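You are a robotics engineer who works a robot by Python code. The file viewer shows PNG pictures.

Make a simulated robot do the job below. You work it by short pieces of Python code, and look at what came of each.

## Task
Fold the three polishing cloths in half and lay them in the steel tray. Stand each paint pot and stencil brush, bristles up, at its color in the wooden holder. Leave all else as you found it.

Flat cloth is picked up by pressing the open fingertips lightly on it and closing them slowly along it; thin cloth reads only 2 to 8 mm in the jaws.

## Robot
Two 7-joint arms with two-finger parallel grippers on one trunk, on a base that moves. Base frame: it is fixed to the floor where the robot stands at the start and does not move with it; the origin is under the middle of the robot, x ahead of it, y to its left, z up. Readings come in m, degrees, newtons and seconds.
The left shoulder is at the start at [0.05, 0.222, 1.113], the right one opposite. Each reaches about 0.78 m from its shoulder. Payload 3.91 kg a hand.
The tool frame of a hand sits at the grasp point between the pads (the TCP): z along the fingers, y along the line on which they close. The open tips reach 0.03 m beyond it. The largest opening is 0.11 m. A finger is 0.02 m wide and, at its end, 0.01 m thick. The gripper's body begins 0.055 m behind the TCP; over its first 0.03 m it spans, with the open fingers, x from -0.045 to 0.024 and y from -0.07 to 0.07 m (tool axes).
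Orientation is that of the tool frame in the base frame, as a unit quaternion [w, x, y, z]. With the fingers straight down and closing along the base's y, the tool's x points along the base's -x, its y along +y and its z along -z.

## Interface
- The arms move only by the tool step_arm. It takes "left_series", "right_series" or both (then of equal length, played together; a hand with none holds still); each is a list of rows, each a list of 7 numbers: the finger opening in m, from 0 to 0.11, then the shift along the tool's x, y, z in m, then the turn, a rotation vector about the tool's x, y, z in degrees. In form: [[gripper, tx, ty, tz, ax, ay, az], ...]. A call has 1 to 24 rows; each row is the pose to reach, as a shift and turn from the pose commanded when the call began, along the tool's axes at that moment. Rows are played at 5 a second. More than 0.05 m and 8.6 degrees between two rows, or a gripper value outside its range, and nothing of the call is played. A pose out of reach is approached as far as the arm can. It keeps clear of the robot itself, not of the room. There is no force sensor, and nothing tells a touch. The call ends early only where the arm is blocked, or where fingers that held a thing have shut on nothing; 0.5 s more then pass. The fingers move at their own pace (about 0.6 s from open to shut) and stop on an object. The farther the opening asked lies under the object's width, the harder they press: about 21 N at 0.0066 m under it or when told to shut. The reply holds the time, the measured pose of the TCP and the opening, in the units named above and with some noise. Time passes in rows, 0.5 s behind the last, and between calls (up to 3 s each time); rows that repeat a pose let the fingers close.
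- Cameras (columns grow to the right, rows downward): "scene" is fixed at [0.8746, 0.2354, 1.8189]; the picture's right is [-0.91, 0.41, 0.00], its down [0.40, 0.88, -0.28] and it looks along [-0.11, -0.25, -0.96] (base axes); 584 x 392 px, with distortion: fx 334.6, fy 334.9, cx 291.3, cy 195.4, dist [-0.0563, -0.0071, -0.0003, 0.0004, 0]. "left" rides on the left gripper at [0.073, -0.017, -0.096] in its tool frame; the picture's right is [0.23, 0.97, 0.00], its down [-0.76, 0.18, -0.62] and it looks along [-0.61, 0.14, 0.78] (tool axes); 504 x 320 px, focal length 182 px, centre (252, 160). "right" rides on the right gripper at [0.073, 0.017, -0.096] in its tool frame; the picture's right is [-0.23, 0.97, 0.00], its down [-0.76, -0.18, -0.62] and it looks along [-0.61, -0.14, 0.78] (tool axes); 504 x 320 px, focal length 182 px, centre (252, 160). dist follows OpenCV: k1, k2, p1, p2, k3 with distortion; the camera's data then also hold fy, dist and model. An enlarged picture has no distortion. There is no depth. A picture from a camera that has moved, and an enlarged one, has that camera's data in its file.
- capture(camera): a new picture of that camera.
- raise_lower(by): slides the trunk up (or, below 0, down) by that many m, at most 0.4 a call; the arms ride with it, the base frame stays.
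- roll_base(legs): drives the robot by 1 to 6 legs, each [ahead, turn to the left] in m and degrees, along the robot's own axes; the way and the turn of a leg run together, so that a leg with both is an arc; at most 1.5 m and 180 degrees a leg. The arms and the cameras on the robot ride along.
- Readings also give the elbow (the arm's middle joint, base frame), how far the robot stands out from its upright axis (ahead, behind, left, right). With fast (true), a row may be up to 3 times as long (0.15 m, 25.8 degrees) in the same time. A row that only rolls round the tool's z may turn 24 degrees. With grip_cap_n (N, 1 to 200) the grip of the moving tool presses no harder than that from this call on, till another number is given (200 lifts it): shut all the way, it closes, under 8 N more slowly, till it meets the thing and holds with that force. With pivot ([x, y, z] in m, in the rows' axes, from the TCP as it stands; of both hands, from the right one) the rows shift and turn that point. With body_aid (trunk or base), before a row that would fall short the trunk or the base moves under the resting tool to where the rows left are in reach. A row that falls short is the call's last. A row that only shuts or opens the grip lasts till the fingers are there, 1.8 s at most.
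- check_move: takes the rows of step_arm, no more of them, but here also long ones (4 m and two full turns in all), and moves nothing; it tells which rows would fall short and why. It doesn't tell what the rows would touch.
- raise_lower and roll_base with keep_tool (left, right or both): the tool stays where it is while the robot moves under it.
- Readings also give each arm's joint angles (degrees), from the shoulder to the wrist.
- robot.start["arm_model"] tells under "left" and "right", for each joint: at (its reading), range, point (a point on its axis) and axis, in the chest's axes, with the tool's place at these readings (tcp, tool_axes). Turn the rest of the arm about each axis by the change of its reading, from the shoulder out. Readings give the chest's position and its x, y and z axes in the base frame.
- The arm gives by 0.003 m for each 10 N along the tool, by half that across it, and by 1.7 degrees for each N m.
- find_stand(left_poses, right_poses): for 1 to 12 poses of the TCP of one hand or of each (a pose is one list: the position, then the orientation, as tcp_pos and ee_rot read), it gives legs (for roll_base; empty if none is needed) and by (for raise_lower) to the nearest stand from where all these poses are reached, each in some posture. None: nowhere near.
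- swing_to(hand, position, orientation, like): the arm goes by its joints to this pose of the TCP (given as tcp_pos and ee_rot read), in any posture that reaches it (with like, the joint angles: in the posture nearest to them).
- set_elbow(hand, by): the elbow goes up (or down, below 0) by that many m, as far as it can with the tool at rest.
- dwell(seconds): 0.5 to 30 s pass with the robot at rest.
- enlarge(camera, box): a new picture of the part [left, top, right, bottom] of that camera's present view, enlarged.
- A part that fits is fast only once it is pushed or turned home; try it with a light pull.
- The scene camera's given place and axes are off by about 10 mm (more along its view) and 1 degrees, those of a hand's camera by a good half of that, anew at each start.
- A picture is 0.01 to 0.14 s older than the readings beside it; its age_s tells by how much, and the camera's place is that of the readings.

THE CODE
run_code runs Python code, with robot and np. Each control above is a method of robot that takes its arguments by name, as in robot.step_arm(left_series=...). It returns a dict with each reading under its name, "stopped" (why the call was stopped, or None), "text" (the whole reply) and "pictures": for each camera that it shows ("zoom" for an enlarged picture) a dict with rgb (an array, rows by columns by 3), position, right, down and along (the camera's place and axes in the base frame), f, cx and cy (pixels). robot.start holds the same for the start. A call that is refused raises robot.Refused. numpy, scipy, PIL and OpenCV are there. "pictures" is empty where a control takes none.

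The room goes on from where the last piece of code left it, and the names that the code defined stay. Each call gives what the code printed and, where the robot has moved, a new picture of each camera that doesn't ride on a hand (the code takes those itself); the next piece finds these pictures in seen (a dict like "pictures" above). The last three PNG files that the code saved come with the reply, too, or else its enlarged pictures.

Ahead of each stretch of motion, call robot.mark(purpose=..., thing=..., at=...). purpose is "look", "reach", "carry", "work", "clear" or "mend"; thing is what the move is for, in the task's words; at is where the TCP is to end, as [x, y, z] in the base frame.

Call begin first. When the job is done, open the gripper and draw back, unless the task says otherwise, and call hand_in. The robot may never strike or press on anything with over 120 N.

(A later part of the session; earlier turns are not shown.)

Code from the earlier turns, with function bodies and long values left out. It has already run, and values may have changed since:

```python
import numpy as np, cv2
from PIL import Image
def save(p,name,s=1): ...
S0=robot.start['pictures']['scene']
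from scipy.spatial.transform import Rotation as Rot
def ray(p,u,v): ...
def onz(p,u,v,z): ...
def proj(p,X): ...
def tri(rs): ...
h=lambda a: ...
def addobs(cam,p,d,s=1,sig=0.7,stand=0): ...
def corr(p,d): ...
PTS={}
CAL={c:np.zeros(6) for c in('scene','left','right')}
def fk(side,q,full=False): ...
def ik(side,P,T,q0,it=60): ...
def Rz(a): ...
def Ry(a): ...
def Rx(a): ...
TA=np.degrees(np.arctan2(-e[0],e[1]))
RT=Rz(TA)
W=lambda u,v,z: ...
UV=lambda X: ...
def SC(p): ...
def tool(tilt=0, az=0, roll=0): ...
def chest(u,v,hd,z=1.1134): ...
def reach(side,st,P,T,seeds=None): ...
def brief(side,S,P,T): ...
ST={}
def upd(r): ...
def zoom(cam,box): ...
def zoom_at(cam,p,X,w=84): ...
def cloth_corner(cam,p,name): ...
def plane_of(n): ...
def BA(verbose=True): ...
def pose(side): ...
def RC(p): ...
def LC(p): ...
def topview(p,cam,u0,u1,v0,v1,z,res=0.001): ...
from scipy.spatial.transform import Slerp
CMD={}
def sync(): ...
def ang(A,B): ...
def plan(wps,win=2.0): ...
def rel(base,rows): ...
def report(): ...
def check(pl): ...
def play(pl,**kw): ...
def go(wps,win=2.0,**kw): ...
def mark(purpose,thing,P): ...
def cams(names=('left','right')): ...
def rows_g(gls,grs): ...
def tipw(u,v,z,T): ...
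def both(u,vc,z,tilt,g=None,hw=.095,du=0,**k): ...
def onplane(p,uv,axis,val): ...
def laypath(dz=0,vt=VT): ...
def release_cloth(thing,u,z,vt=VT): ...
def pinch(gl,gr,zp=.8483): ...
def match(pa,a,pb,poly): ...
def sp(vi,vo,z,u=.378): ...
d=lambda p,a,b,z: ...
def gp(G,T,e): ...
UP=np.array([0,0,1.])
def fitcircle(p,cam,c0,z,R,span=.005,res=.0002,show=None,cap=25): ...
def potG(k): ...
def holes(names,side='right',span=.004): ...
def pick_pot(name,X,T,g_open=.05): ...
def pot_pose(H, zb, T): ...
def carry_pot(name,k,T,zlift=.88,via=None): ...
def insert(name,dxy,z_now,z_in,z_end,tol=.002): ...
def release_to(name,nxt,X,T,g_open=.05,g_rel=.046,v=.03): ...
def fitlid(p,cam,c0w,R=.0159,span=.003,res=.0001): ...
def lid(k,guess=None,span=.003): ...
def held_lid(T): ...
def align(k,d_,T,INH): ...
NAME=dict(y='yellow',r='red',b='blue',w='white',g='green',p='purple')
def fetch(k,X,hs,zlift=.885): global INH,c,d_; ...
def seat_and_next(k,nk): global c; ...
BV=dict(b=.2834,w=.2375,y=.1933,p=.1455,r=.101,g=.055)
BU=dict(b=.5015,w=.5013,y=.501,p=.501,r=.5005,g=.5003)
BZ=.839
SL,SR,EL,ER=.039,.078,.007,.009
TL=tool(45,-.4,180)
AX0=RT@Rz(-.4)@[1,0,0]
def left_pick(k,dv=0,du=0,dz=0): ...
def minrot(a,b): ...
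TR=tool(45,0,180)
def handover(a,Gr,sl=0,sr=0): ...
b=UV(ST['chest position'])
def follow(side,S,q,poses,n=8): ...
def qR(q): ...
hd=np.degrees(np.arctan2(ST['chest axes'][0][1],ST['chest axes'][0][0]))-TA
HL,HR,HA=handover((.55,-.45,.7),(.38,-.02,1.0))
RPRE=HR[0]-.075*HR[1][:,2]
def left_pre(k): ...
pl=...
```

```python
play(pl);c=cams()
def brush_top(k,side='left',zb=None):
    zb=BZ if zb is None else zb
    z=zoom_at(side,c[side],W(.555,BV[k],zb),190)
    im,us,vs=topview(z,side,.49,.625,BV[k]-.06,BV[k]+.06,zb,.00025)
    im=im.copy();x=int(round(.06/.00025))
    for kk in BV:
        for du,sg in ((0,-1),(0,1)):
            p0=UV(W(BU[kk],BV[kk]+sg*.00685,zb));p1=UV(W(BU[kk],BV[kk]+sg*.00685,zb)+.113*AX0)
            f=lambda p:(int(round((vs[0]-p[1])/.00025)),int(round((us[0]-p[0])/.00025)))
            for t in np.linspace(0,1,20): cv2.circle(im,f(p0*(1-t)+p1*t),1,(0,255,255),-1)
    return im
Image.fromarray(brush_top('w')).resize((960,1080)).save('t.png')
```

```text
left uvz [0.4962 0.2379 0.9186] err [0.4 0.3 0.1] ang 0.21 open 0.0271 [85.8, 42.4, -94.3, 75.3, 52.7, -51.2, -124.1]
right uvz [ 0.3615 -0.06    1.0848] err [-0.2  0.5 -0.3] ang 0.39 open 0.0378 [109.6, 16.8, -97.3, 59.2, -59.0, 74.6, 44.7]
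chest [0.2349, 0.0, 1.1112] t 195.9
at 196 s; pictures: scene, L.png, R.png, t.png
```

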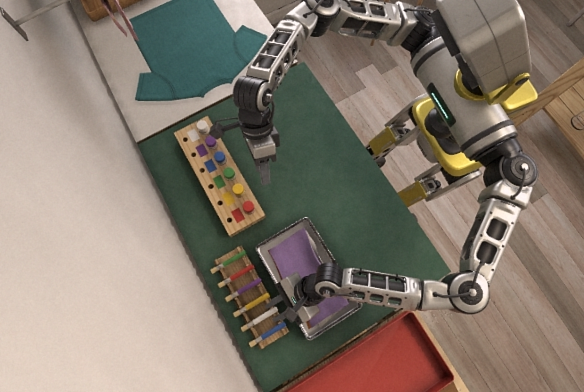

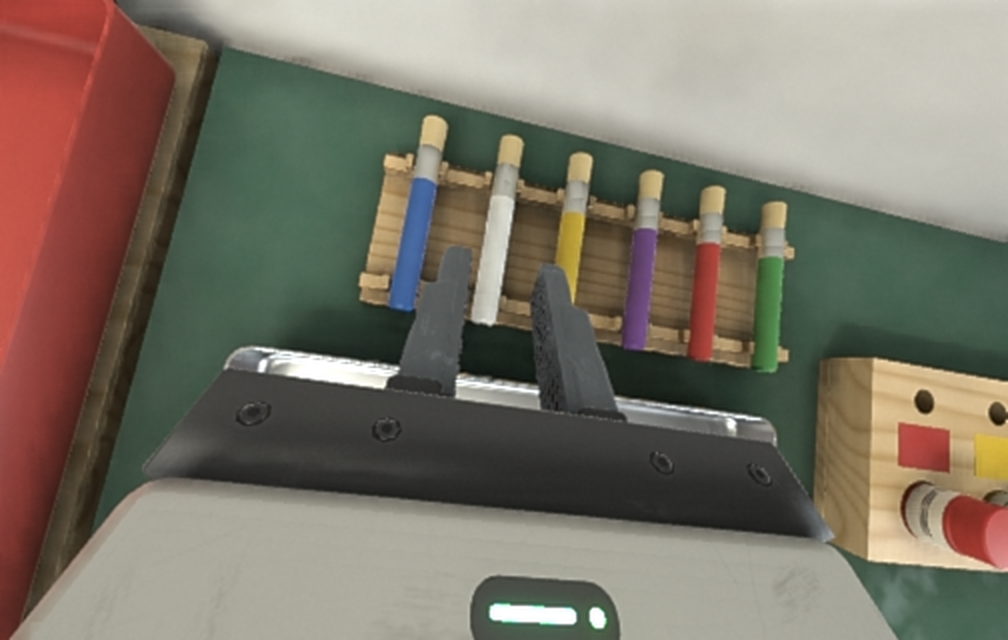

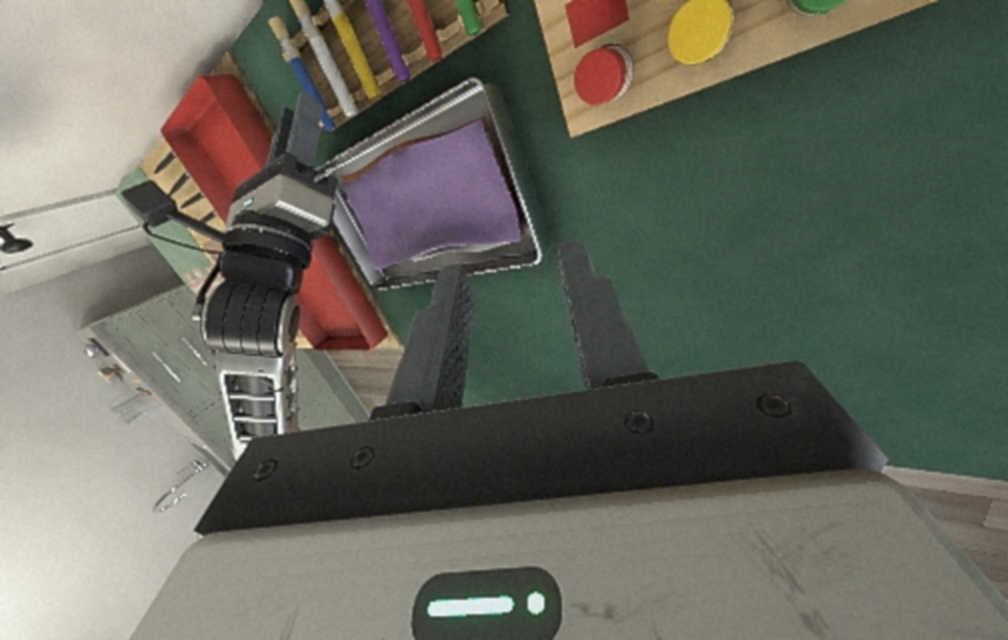

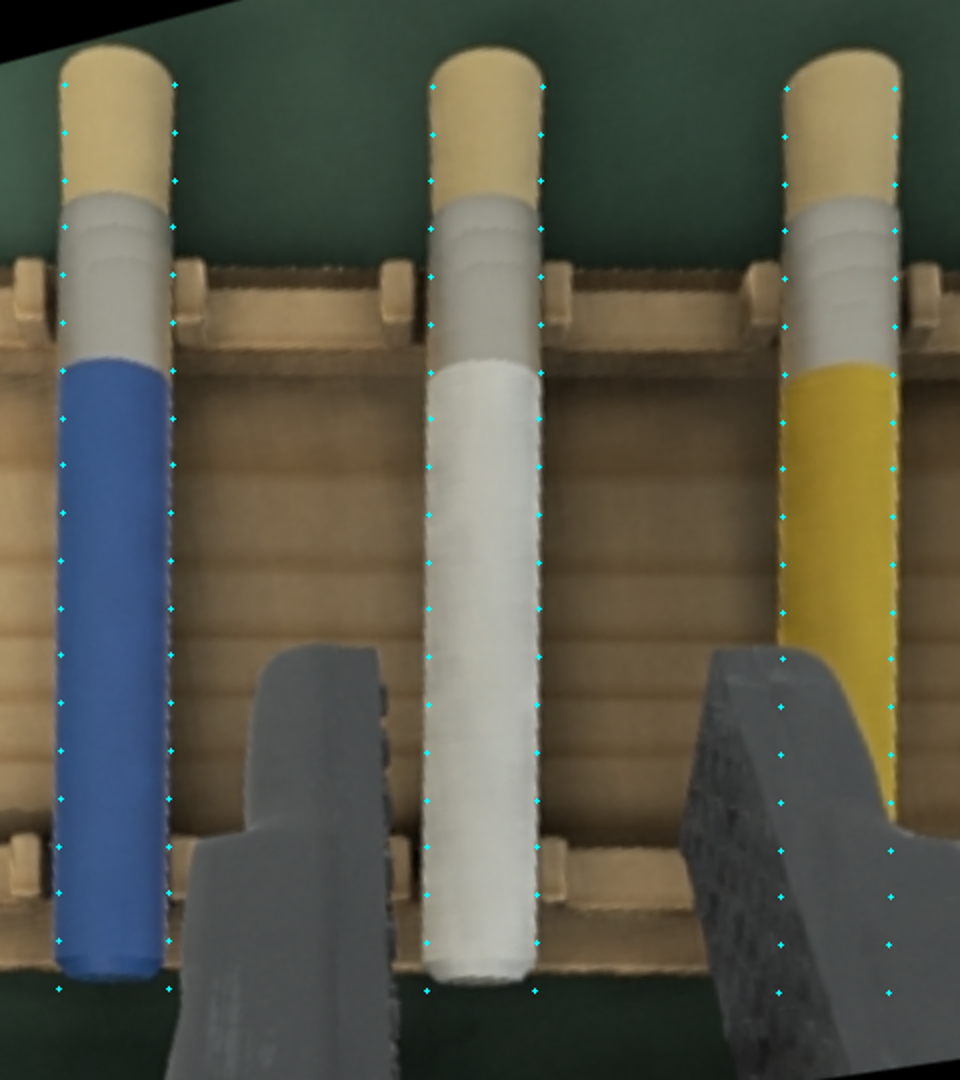

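```python
def brush_v(k,side='left',zb=None):
    zb=BZ if zb is None else zb
    z=zoom_at(side,c[side],W(.555,BV[k],zb),150)
    im,us,vs=topview(z,side,.555,.572,BV[k]-.016,BV[k]+.016,zb,.0001)
    pr=im.astype(float).mean(0);g=np.linalg.norm(np.gradient(cv2.GaussianBlur(pr,(1,0),0.01,sigmaY=1.5),axis=0),axis=1)
    i=np.argmax(g[20:130])+20;j=np.argmax(g[190:300])+190
    return (vs[i]+vs[j])/2-(BV[k]-.062*np.tan(np.radians(.4))),vs[i]-vs[j]
cp=UV(LC(c['left'])['position'])
for k in 'bwyprg':
    dv,w_=brush_v(k);sl_=(cp[1]-BV[k])/(cp[2]-BZ);print(k,round(dv*1000,2),'width',round(w_*1000/np.hypot(1,sl_),2),'slope',round(sl_,2))
```

```text
b 0.28 width 13.98 slope -0.13
w 0.13 width 14.14 slope 0.09
y -0.12 width 14.24 slope 0.31
p -0.27 width 14.43 slope 0.54
r -0.82 width 13.8 slope 0.76
g -1.17 width 13.86 slope 0.98
at 196 s; pictures: 398_zoom.png, 399_zoom.png, 400_zoom.png
```

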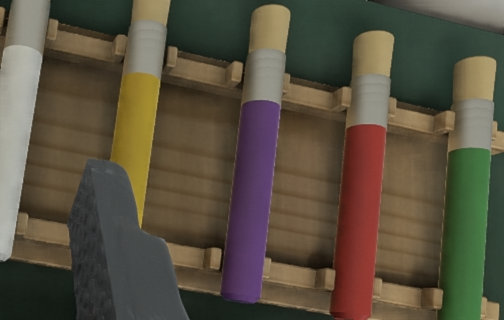

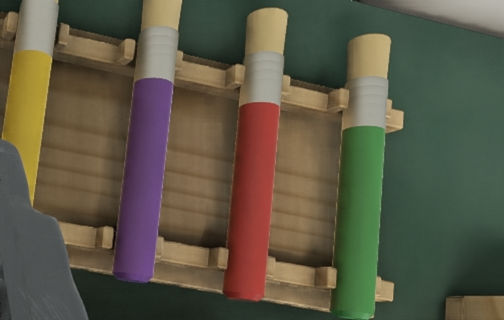

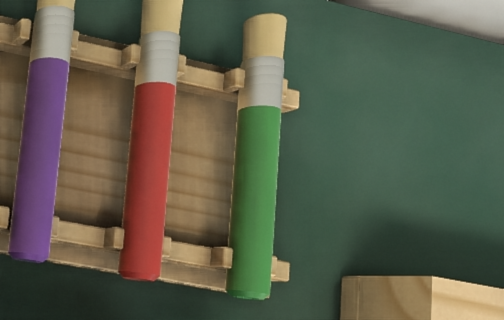

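```python
BZ=.840
def pick_brush(k,dv=0,du=.001):
    nm=NAME[k]+' stencil brush';Pg=left_pick(k,dv,du);mark('reach',nm,Pg)
    if not go([dict(left=(Pg-.025*TL[:,2],TL,.028),v=.014),dict(left=(Pg,TL,.028),v=.01)],win=1.5): return False
    if np.linalg.norm(pose('left')[0]-Pg)>.0025: print('off at grasp');return False
    if not play({'left':[(Pg,TL,.004)]*2}): return False
    return .011<ST['left_opening']<.016
def to_handover(k):
    nm=NAME[k]+' stencil brush';P0=CMD['left'][0]
    pl=plan([dict(left=(P0+.03*UP,TL,None),v=.015),dict(left=(P0+.065*UP-.01*AX0,TL,None),v=.025),dict(left=(HL[0],HL[1],None),v=.03,w=7)],win=2)
    r=check(pl)
    if 'every row' not in r['text']: return False
    mark('carry',nm,HL[0]);return play(pl)
ok=pick_brush('w',.0001)
c=cams(('left',));save(zoom('left',[195,60,325,200]),'za.png',2)
if ok: ok=to_handover('w');print(ST['left_elbow'])
c=cams()
```

```text
left uvz [0.525  0.2375 0.8558] err [ 0.   0.  -0.5] ang 0.21 open 0.0271 [79.0, 34.7, -94.7, 59.8, 52.4, -41.9, -127.2]
right uvz [ 0.3616 -0.0602  1.0848] err [-0.1  0.3 -0.3] ang 0.39 open 0.0378 [109.6, 16.8, -97.3, 59.2, -59.1, 74.6, 44.7]
chest [0.235, 0.0, 1.1112] t 197.9
left uvz [0.525  0.2376 0.8562] err [-0.1  0.1 -0.1] ang 0.11 open 0.0129 [79.1, 34.8, -94.8, 60.0, 52.0, -42.0, -126.9]
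right uvz [ 0.3616 -0.0601  1.0848] err [-0.1  0.4 -0.3] ang 0.39 open 0.0378 [109.6, 16.8, -97.3, 59.2, -59.1, 74.6, 44.7]
chest [0.235, 0.0, 1.1112] t 198.7
16 rows: every row is in reach
left uvz [0.3377 0.0083 0.9719] err [-0.4 -0.  -0.4] ang 0.22 open 0.0129 [68.7, 34.9, -93.7, 111.5, -27.7, -59.3, -92.1]
right uvz [ 0.3616 -0.0601  1.0848] err [-0.1  0.4 -0.3] ang 0.39 open 0.0378 [109.6, 16.8, -97.3, 59.3, -59.1, 74.5, 44.7]
chest [0.235, 0.0001, 1.1114] t 202.5
[0.53, 0.371, 1.018]
at 202 s; pictures: scene, za.png, L.png, R.png
```

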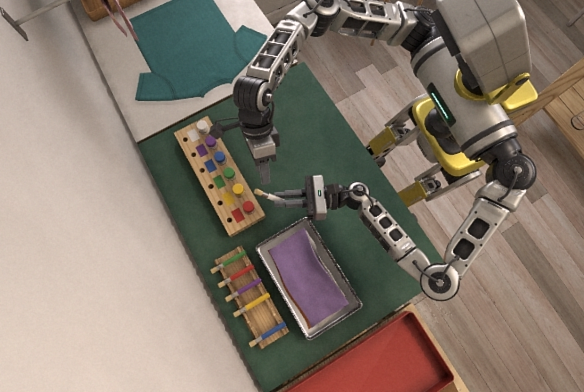

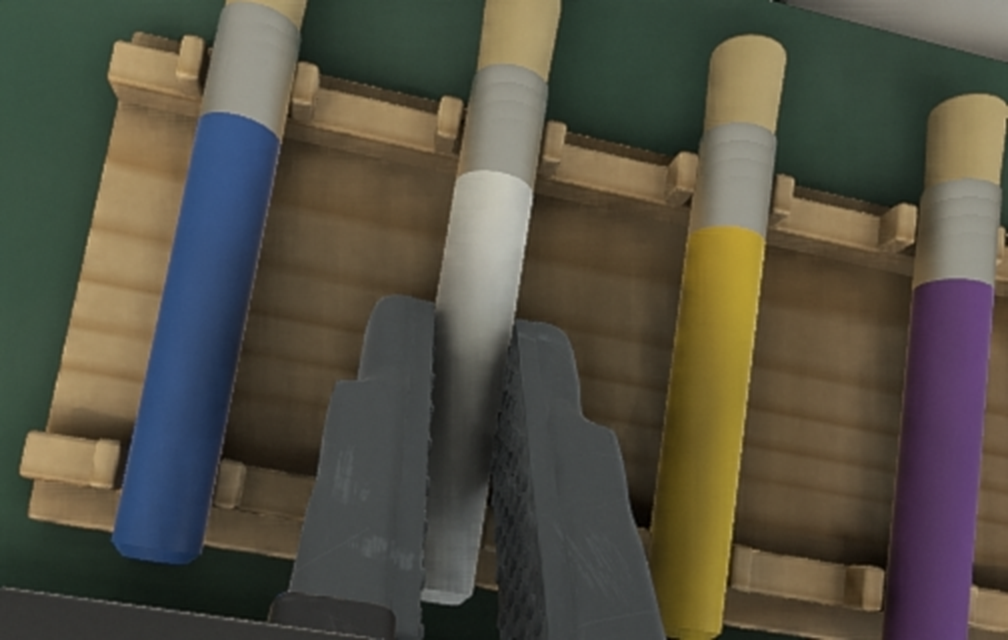

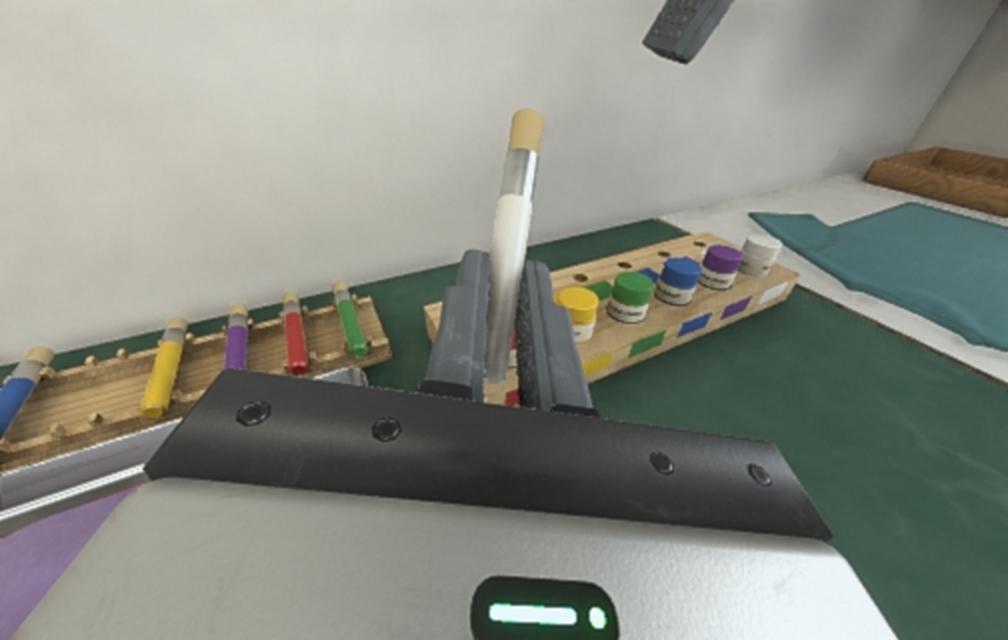

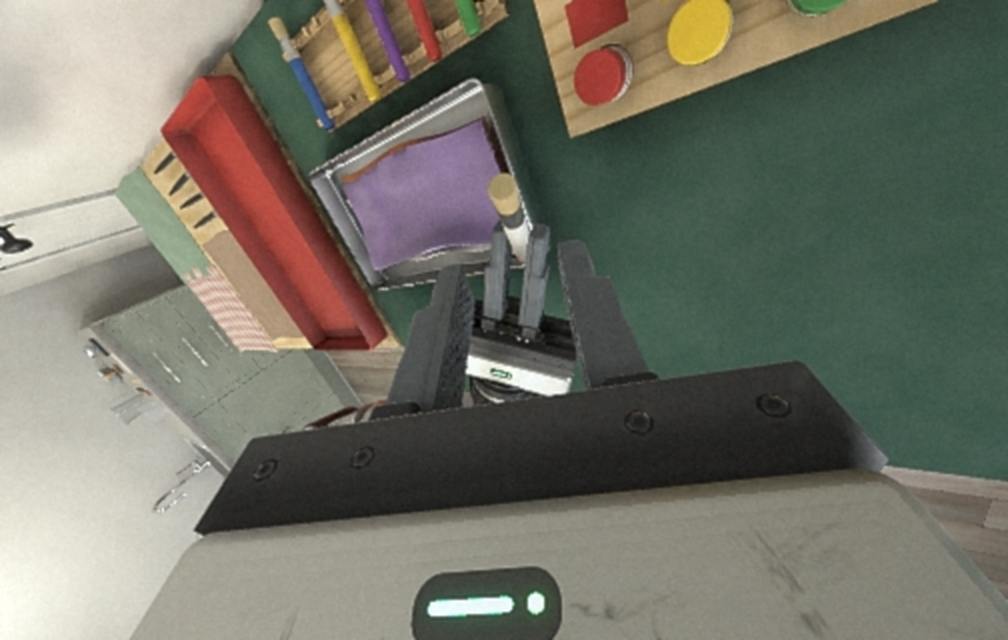

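```python
def basis(a):
    e1=np.cross(a,[0,1,0]);e1/=np.linalg.norm(e1);return e1,np.cross(a,e1)
def bover(cam,B0,a,w=84,s_c=.06,sc=2):
    p=c[cam] if cam!='scene' else S0
    z=zoom_at(cam,p,B0+s_c*a,w if cam!='scene' else 98);zc=corr(z,CAL[cam]);im=cv2.resize(z['rgb'].astype(np.uint8),None,fx=sc,fy=sc,interpolation=cv2.INTER_CUBIC)
    e1,e2=basis(a)
    for s_,r_ in ((0,.0053),(.002,.007),(.075,.007),(.113,.007)):
        for t in np.linspace(0,2*np.pi,24,endpoint=False):
            uv=proj(zc,B0+s_*a+r_*(np.cos(t)*e1+np.sin(t)*e2));cv2.circle(im,tuple(int(round((x+.5)*sc-.5)) for x in uv),1,(255,0,255) if s_<.01 else (0,255,255),-1)
    return im
def brush_in_left():
    P,T=pose('left');a=T@TL.T@AX0;return P-(EL-.03)*T[:,2]-SL*a,a
def brush_in_right():
    P,T=pose('right');a=T@TR.T@UP;return P-(ER-.03)*T[:,2]-SR*a,a
B0,a=brush_in_left()
Image.fromarray(bover('right',B0,a)).save('za.png');Image.fromarray(bover('scene',B0,a)).save('zb.png');Image.fromarray(bover('left',B0,a,w=240)).save('zc.png')
```

```text
at 202 s; pictures: za.png, zb.png, zc.png
```

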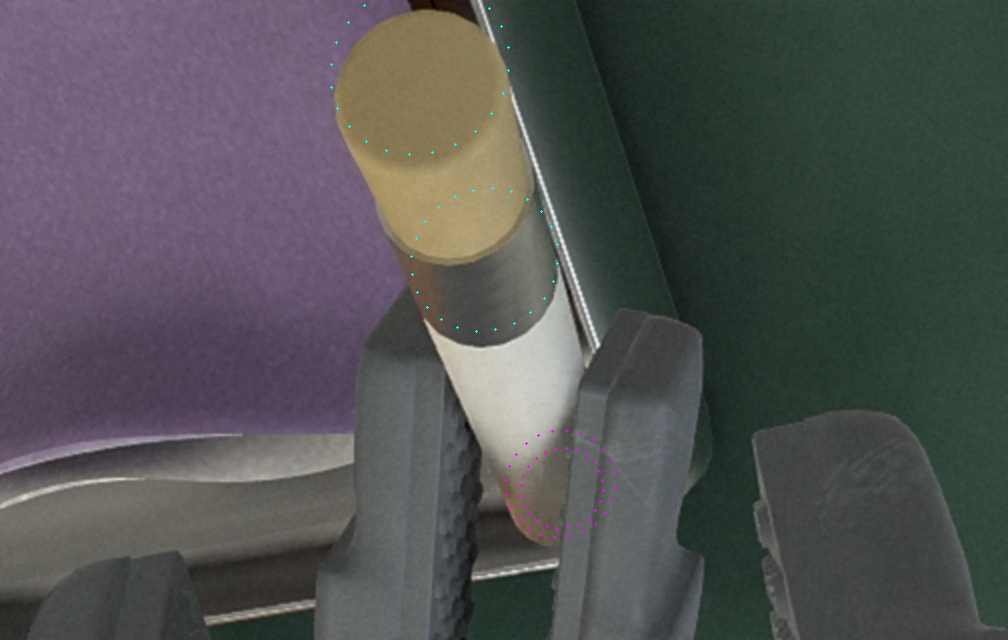

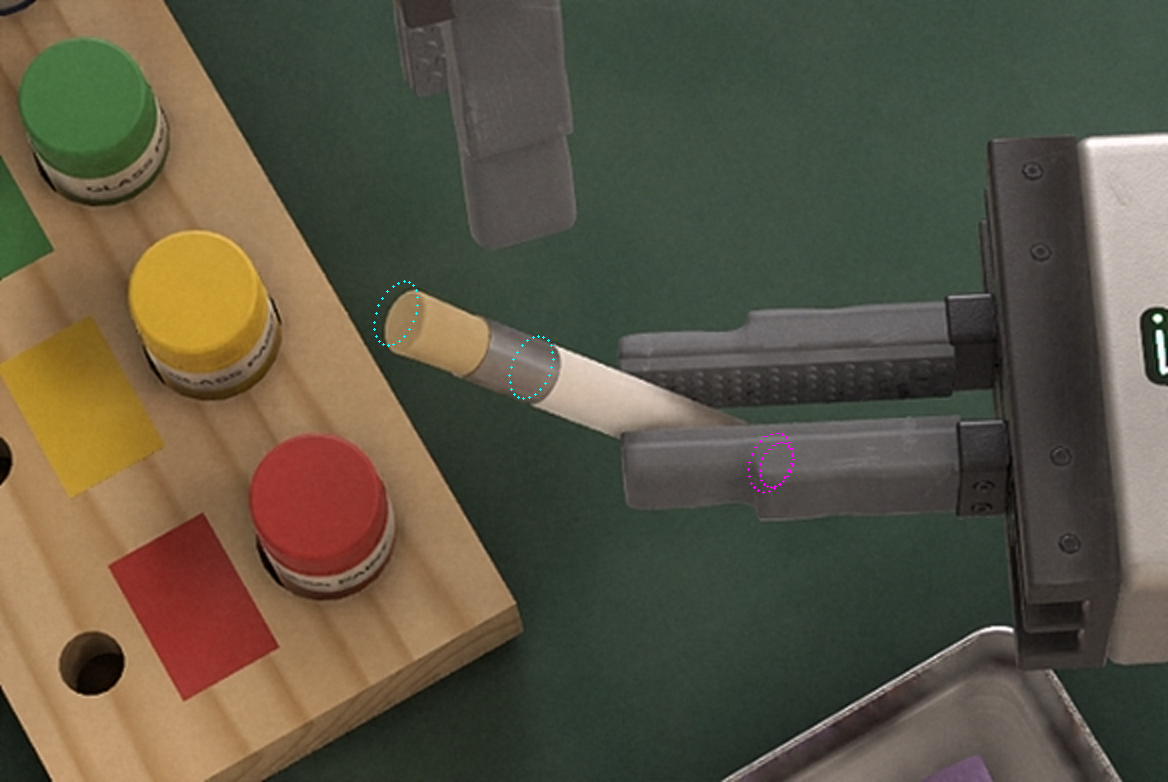

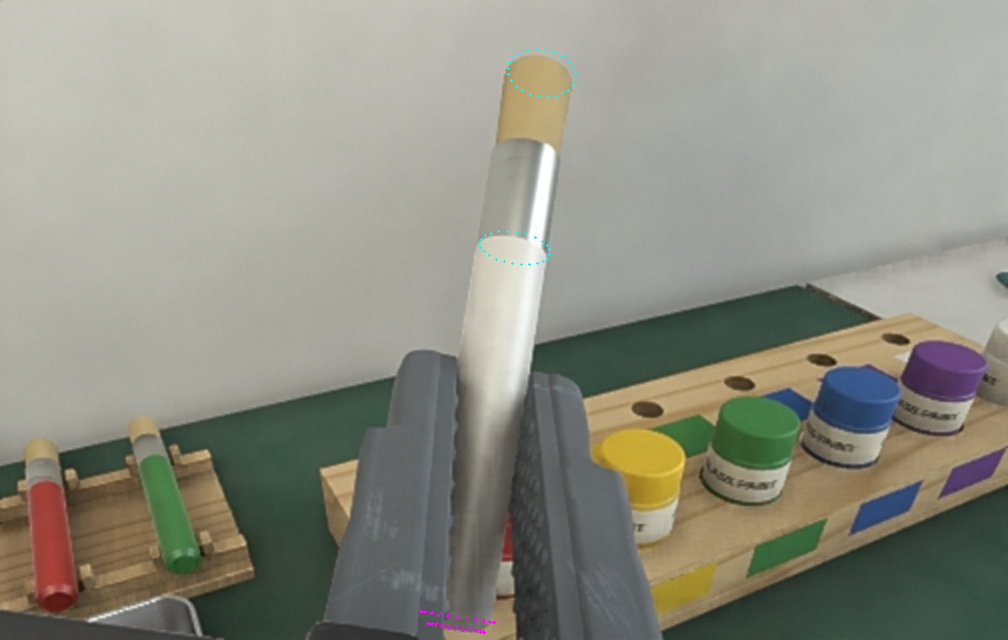

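```python
def take_over(k):
    nm=NAME[k]+' stencil brush';mark('reach',nm,HR[0])
    if not go([dict(right=(HR[0]-.025*HR[1][:,2],HR[1],.034),v=.022),dict(right=(HR[0],HR[1],.03),v=.012)],win=1.5): return False
    if np.linalg.norm(pose('right')[0]-HR[0])>.0025: print('off at handover');return False
    if not play({'right':[(HR[0],HR[1],.004)]*2}): return False
    if not .011<ST['right_opening']<.016: print('no grip');return False
    back=HL[0]-.05*HL[1][:,2];mark('clear',nm,back)
    return go([dict(left=(HL[0],HL[1],.028),n=1.5),dict(n=.5),dict(left=(back,HL[1],.028),v=.02)],win=1)
ok=take_over('w')
c=cams()
B0,a=brush_in_right()
Image.fromarray(bover('right',B0,a,w=110)).save('za.png');Image.fromarray(bover('scene',B0,a)).save('zb.png');Image.fromarray(bover('left',B0,a,w=200)).save('zc.png')
```

```text
left uvz [0.3377 0.0082 0.972 ] err [-0.4 -0.1 -0.3] ang 0.34 open 0.0129 [68.8, 34.9, -93.7, 111.5, -27.7, -59.3, -92.2]
right uvz [ 0.3761 -0.0288  1.018 ] err [ 0.1  0.  -0.6] ang 0.31 open 0.0308 [103.0, 12.2, -99.3, 57.4, -62.0, 67.6, 44.9]
chest [0.235, 0.0, 1.1114] t 204.1
left uvz [0.3377 0.0082 0.972 ] err [-0.4 -0.1 -0.3] ang 0.15 open 0.0129 [68.7, 34.9, -93.7, 111.5, -27.7, -59.3, -92.1]
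right uvz [ 0.3762 -0.0286  1.0181] err [ 0.2  0.3 -0.5] ang 0.23 open 0.0132 [102.9, 12.2, -99.2, 57.4, -62.0, 67.5, 44.9]
chest [0.235, 0.0, 1.1114] t 205.0
left uvz [0.2936 0.0322 0.9718] err [-0.3  0.7  0.1] ang 0.15 open 0.0281 [67.3, 40.4, -96.0, 122.4, -30.2, -65.2, -93.0]
right uvz [ 0.3762 -0.0286  1.0181] err [ 0.2  0.2 -0.5] ang 0.23 open 0.0132 [102.9, 12.2, -99.2, 57.4, -62.0, 67.5, 44.9]
chest [0.235, 0.0, 1.1113] t 206.9
at 207 s; pictures: scene, za.png, zb.png, zc.png
```

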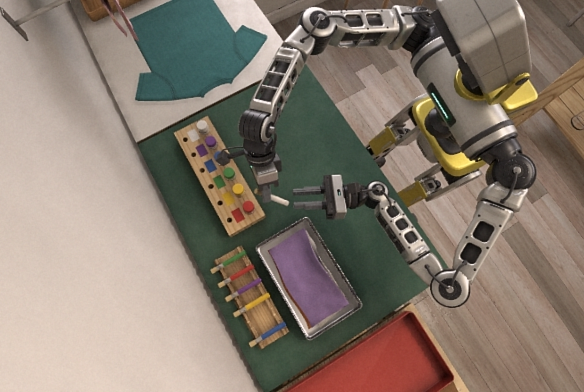

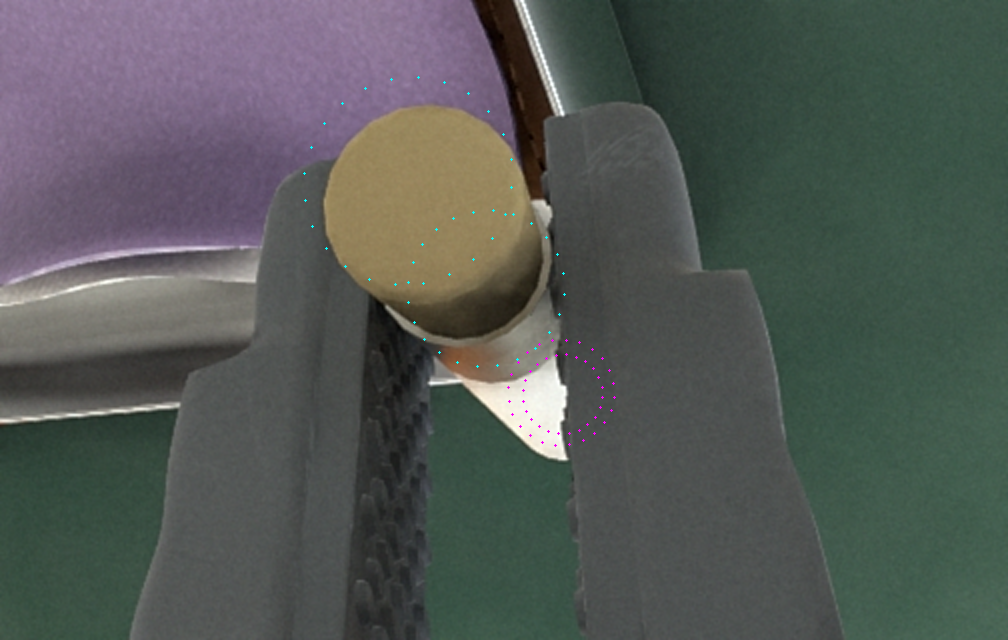

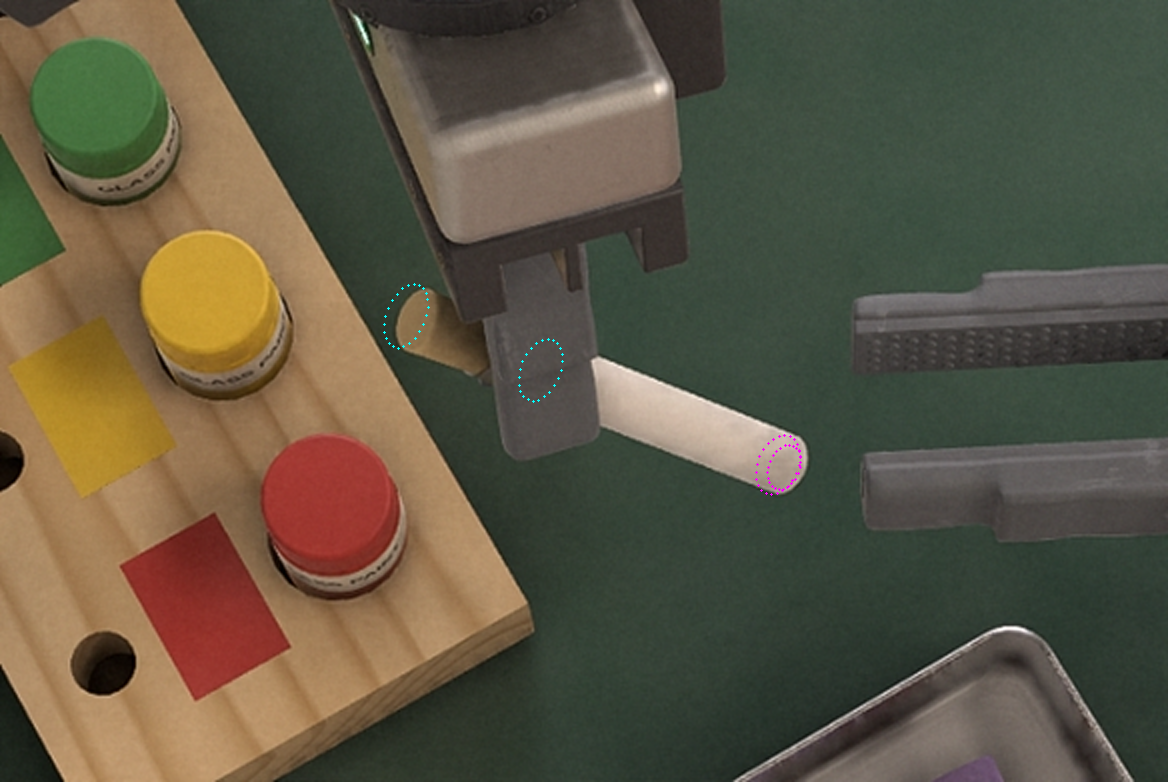

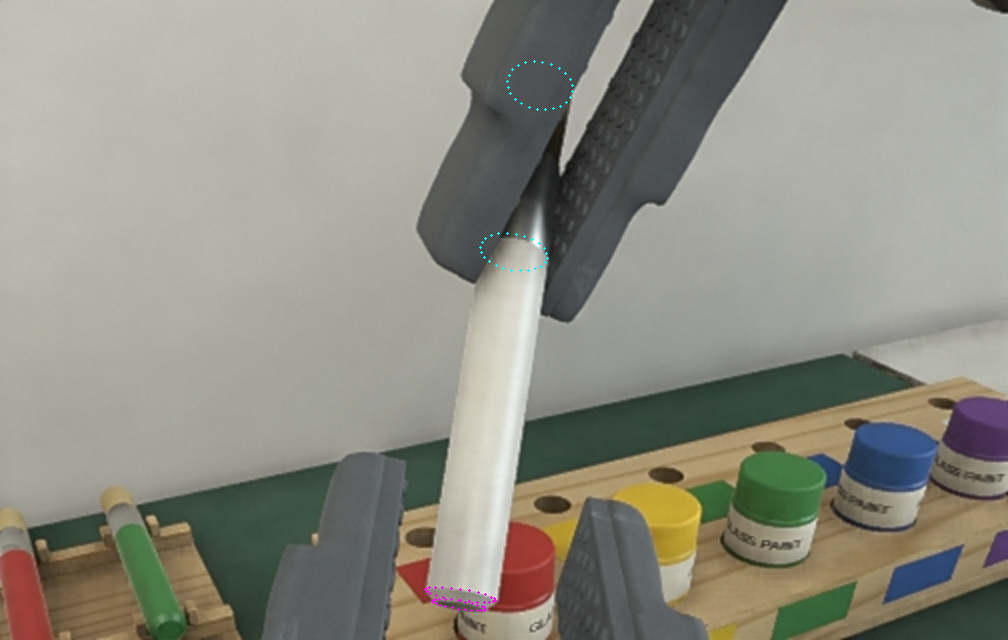

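```python
def fit_inhand():
    P,T=pose('right');B0,a=brush_in_right();fw=T@TR.T@(RT@[1,0,0]);ty=T[:,1]
    z=zoom_at('right',c['right'],B0+.03*a,84);zc=corr(z,CAL['right']);C=zc['position']
    g=cv2.GaussianBlur(z['rgb'].astype(np.float32),(0,0),1.0);gx=cv2.Sobel(g,cv2.CV_32F,1,0)/8;gy=cv2.Sobel(g,cv2.CV_32F,0,1)/8
    def sil(B):
        vd=B-C;n=np.cross(a,vd);n/=np.linalg.norm(n)
        if n@ty>0: n=-n
        m=np.cross(a,n);m=m if m@(C-B)>0 else -m
        pts=[(B+s_*a+.007*n,n) for s_ in np.linspace(.003,.02,10)]+[(B+.0018*a+.007*(np.cos(t)*n+np.sin(t)*m),np.cos(t)*n+np.sin(t)*m) for t in np.linspace(0,.85,14)]
        X=np.array([p[0] for p in pts]);N=np.array([p[1] for p in pts]);uv=proj(zc,X);nn=proj(zc,X+.001*N)-uv
        return uv,nn/np.linalg.norm(nn,axis=1)[:,None]
    best=(-1,)
    for du in np.arange(-.004,.0021,.0001):
        for dy in np.arange(-.0008,.00081,.0001):
            uv,nn=sil(B0+du*fw+dy*ty);x=uv[:,0].astype(np.float32)[None];y=uv[:,1].astype(np.float32)[None]
            gr=cv2.remap(gx,x,y,cv2.INTER_LINEAR)[0]*nn[:,:1]+cv2.remap(gy,x,y,cv2.INTER_LINEAR)[0]*nn[:,1:]
            sc=np.sqrt(np.linalg.norm(gr,axis=1)).mean()
            if sc>best[0]: best=(sc,du,dy,uv)
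    sc,du,dy,uv=best;im=cv2.resize(z['rgb'].astype(np.uint8),None,fx=2,fy=2,interpolation=cv2.INTER_CUBIC)
    for q in uv: cv2.circle(im,tuple(int(round(2*x+.5)) for x in q),1,(0,255,255),-1)
    print('in hand du %.1f dy %.1f score %.2f'%(du*1000,dy*1000,sc));x,y=(uv.mean(0)*2).astype(int)
    im=cv2.copyMakeBorder(im,180,180,180,180,cv2.BORDER_CONSTANT)
    return du,dy,im[y:y+360,x:x+360]
du,dy,vis=fit_inhand();Image.fromarray(vis).save('t0.png')
OFFB=RT@np.array([-.0008,-.001,0]);ZH=.866
def brush_pose(k,zb,du,dy):
    H=PTS['B'+k]+OFFB;return gp(np.array([H[0],H[1],zb+SR])-du*RT[:,0]-dy*TR[:,1],TR,ER)
def to_hole(k,nk,du,dy):
    w1=dict(right=(brush_pose(k,.915,du,dy),TR,None),v=.03,w=7);w2=dict(right=(brush_pose(k,ZH,du,dy),TR,None),v=.012)
    if nk: w1['left']=(left_pre(nk)+.03*UP,TL,.028);w2['left']=(left_pre(nk),TL,.028)
    pl=plan([w1,w2],win=2);r=check(pl)
    if 'every row' not in r['text']: return False
    mark('carry',NAME[k]+' stencil brush',brush_pose(k,.831,du,dy));return play(pl)
if -.0035<du<0:
    ok=to_hole('w','p',du,dy)
    c=cams()
    d_,tl=holes(['Bp','Bb','Bg']);du2,dy2,vis=fit_inhand()
    Image.fromarray(np.hstack(tl+[vis])).save('t.png')
    B0,a=brush_in_right();Image.fromarray(bover('scene',B0+du*RT[:,0]+dy*TR[:,1],a,s_c=.02)).save('zb.png')
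```

```text
in hand du -1.9 dy 0.1 score 9.36
18 rows: every row is in reach
left uvz [0.4956 0.1456 0.9197] err [0.2 0.  0.2] ang 0.16 open 0.0281 [81.3, 29.6, -86.4, 71.2, 44.8, -59.9, -119.4]
right uvz [ 0.481  -0.3501  0.9588] err [ 0.1 -0.5 -0. ] ang 0.30 open 0.0132 [93.9, 31.2, -105.4, 44.9, -83.7, 38.3, 8.0]
chest [0.235, 0.0, 1.1115] t 210.9
Bp [-1.1 -1. ] 0.0081 0.38
Bb [-1.1 -1.4] 0.0081 0.78
Bg [-1.  -1.7] 0.0081 0.71
in hand du -2.4 dy 0.4 score 7.91
at 211 s; pictures: scene, R.png, t.png, zb.png
```

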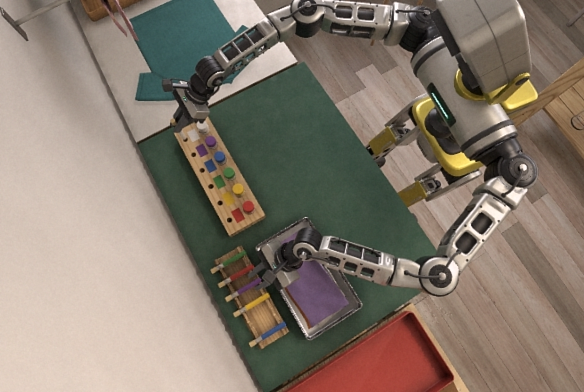

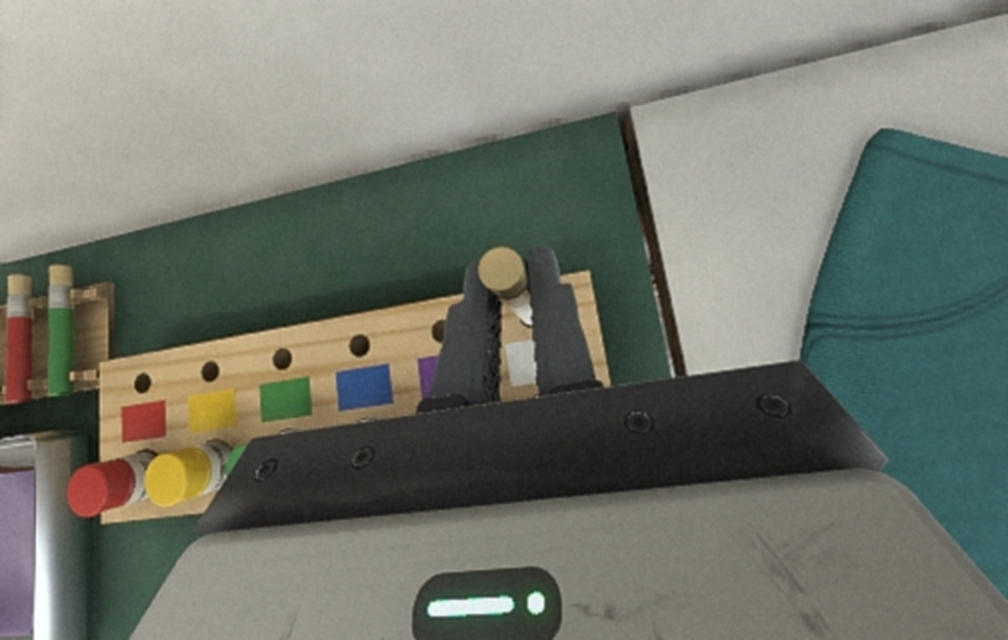

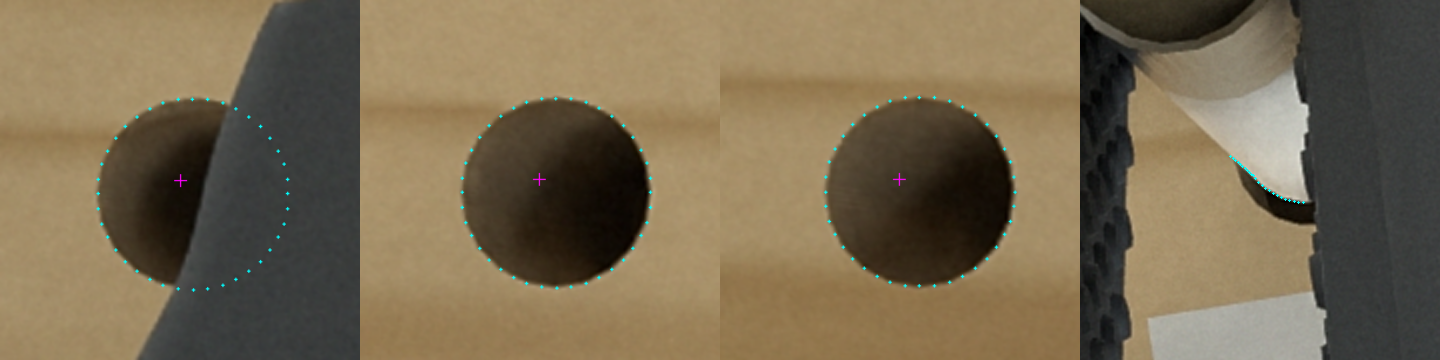

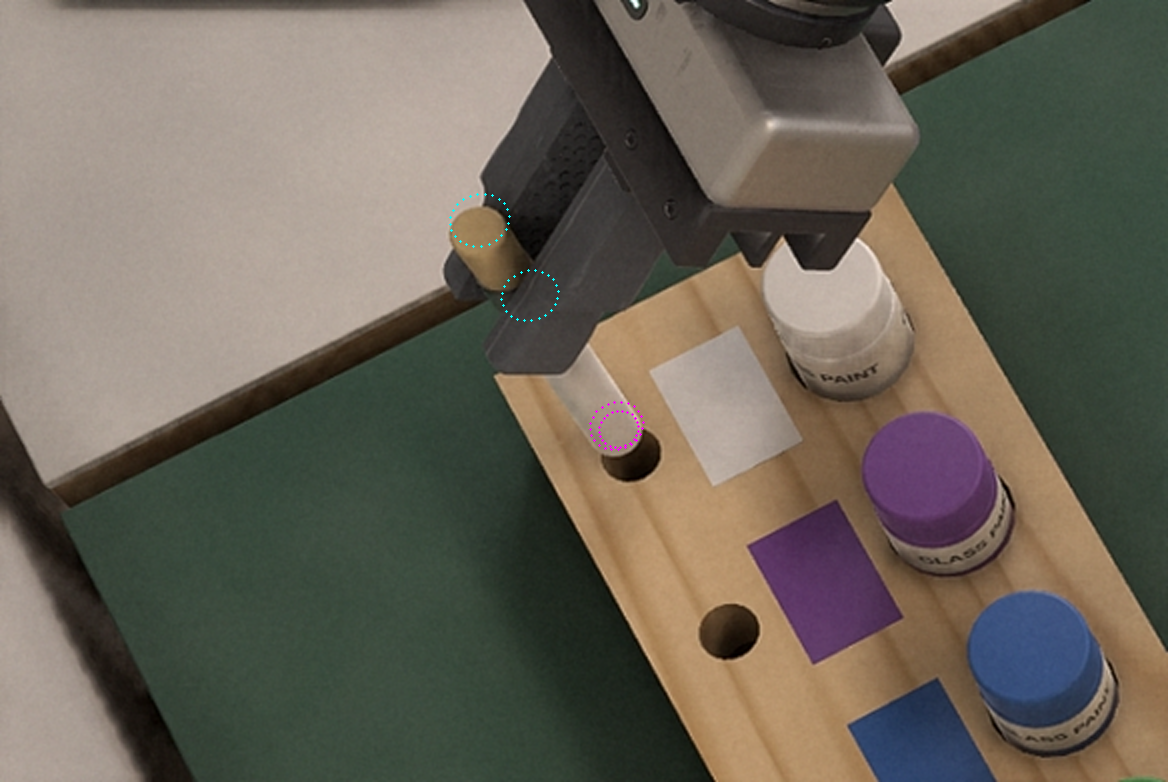

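```python
def align_b(k,hs,d_,du,dy):
    P,T=pose('right');B0,a=brush_in_right();end=UV(B0+du*(T@TR.T@RT[:,0])+dy*T[:,1])
    vs_=np.array([UV(PTS[n])[1] for n in hs]);vk=UV(PTS['B'+k])[1]
    off=np.array([np.median(d_[:,0]),np.median(d_[:,1]+.005*(vs_-vk))])
    dd=UV(PTS['B'+k])[:2]+off-end[:2];print('hole offset',(off*1000).round(1),'correction',(dd*1000).round(1));return dd
dd=align_b('w',['Bp','Bb','Bg'],d_,(du+du2)/2,(dy+dy2)/2)
ok=np.abs(dd).max()<.003 and insert('white stencil brush',dd,ZH,.850,.8325)
c=cams(('right',));save(zoom_at('scene',S0,PTS['Bw']+.03*UP,98),'zb.png',2)
```

```text
hole offset [-1.1 -0.8] correction [-0.2  0.8]
left uvz [0.4956 0.1458 0.9198] err [0.2 0.2 0.3] ang 0.16 open 0.0281 [81.3, 29.7, -86.4, 71.2, 44.9, -59.9, -119.4]
right uvz [ 0.4805 -0.3493  0.943 ] err [-0.2 -0.5  0.2] ang 0.30 open 0.0132 [92.3, 31.0, -105.6, 44.9, -84.2, 36.6, 8.4]
chest [0.235, 0.0, 1.1115] t 212.1
left uvz [0.4956 0.1457 0.9197] err [0.2 0.1 0.2] ang 0.16 open 0.0281 [81.3, 29.7, -86.4, 71.2, 44.9, -59.9, -119.4]
right uvz [ 0.4809 -0.349   0.9255] err [ 0.1 -0.3  0.2] ang 0.30 open 0.0132 [90.4, 30.5, -105.5, 43.9, -84.3, 34.9, 8.1]
chest [0.235, 0.0, 1.1115] t 213.3
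at 213 s; pictures: scene, R.png, zb.png
```

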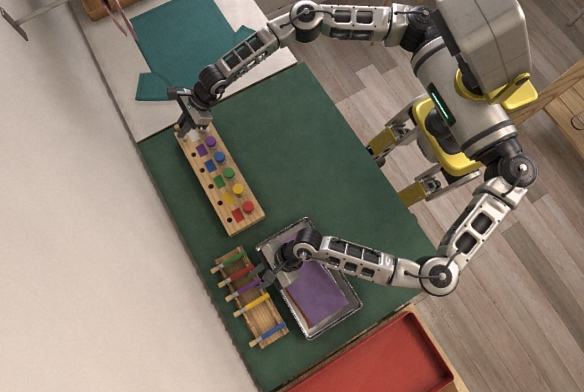

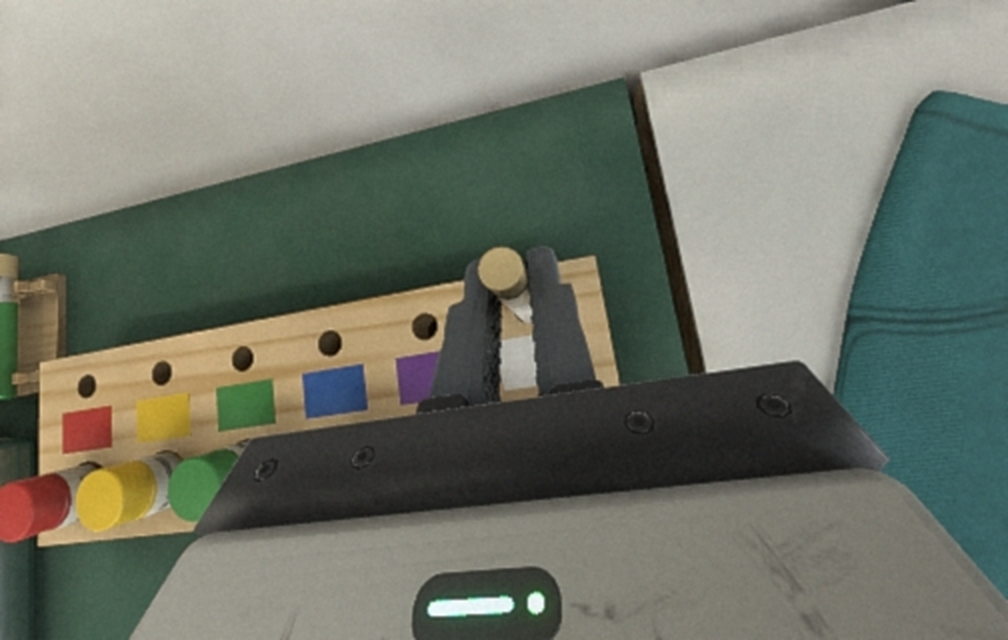

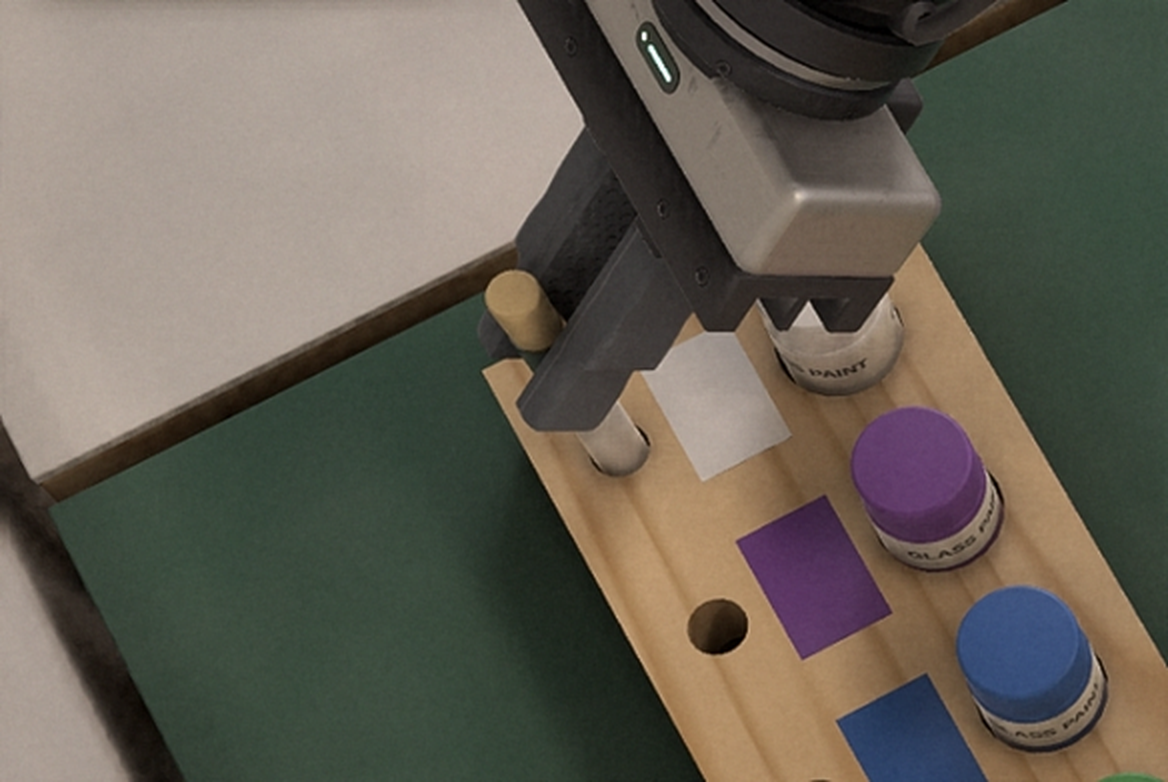

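```python
def release_and_pick(k,nk):
    global c
    P,T=CMD['right'];back=P-.055*T[:,2]+.005*UP
    if nk is None:
        mark('clear',NAME[k]+' stencil brush',back)
        return go([dict(right=(P,T,.032),n=1.5),dict(n=.5),dict(right=(back,T,.034),v=.018)],win=1)
    c=cams(('left',));dv,w_=brush_v(nk);print('next brush dv %.1f width %.1f'%(dv*1000,w_*1000))
    if abs(dv)>.002 or not .013<w_<.0152: print('unsure of brush');return False
    Pg=left_pick(nk,dv,0);mark('reach',NAME[nk]+' stencil brush',Pg)
    L0_=CMD['left'][0];La=Pg-.025*TL[:,2]
    if not go([dict(right=(P,T,.032),left=(L0_+.6*(La-L0_),TL,.028),n=2),dict(right=(P-.015*T[:,2],T,.032),left=(La,TL,.028),v=.014),dict(right=(back,T,.034),left=(Pg,TL,.028),n=2.6)],win=1.2): return False
    if np.linalg.norm(pose('left')[0]-Pg)>.0025: print('off at grasp');return False
    if not play({'left':[(Pg,TL,.004)]*2}): return False
    return .011<ST['left_opening']<.016
def lerp(A_,B_,t): return (A_[0]*(1-t)+B_[0]*t,Slerp([0,1],Rot.from_matrix([A_[1],B_[1]]))(t).as_matrix())
def to_handover(k):
    nm=NAME[k]+' stencil brush';P0=CMD['left'][0];R0_=CMD['right'];R1_=(RPRE,HR[1]);Lb=(P0+.065*UP-.01*AX0,TL)
    pl=plan([dict(left=(P0+.03*UP,TL,None),right=lerp(R0_,R1_,.15)+(.035,),v=.025,n=2),dict(left=Lb+(None,),right=lerp(R0_,R1_,.3)+(.035,),v=.03),
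             dict(left=lerp(Lb,HL,.75)+(None,),right=R1_+(.035,),v=.032,w=7),dict(left=HL+(None,),v=.028,w=7)],win=2)
    r=check(pl)
    if 'every row' not in r['text']: return False
    mark('carry',nm,HL[0]);return play(pl)
ok=release_and_pick('w','p')
if ok: ok=to_handover('p');print(ST['left_elbow'])
c=cams(('right',));B0,a=brush_in_left();Image.fromarray(bover('right',B0,a,w=100)).save('za.png');save(zoom('scene',[165,100,285,245]),'zb.png',2)
```

```text
next brush dv -0.6 width 13.8
left uvz [0.524  0.1445 0.8563] err [ 0.2 -0.2  0. ] ang 0.08 open 0.0281 [76.6, 22.5, -89.1, 55.0, 44.5, -49.0, -121.8]
right uvz [ 0.4417 -0.3486  0.9698] err [-0.1  0.2  0.6] ang 0.24 open 0.0332 [101.1, 40.5, -113.0, 63.9, -90.5, 36.4, 21.1]
chest [0.2349, 0.0, 1.1108] t 215.2
left uvz [0.5238 0.1446 0.8563] err [ 0.  -0.2  0. ] ang 0.08 open 0.0129 [76.6, 22.5, -89.1, 55.1, 44.5, -49.0, -121.8]
right uvz [ 0.442  -0.3488  0.9692] err [ 0.1 -0.1 -0. ] ang 0.15 open 0.0332 [101.0, 40.5, -112.9, 63.7, -90.3, 36.4, 20.9]
chest [0.235, 0.0, 1.1108] t 216.0
15 rows: every row is in reach
left uvz [0.3385 0.008  0.9725] err [ 0.3 -0.3  0.2] ang 0.27 open 0.0129 [68.8, 34.8, -93.5, 111.4, -27.6, -59.5, -91.9]
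right uvz [ 0.3619 -0.0602  1.0846] err [ 0.2  0.4 -0.5] ang 0.24 open 0.0362 [110.4, 16.6, -99.0, 58.9, -57.2, 74.0, 44.1]
chest [0.235, 0.0, 1.1107] t 219.5
[0.53, 0.37, 1.017]
at 219 s; pictures: scene, R.png, za.png, zb.png
```

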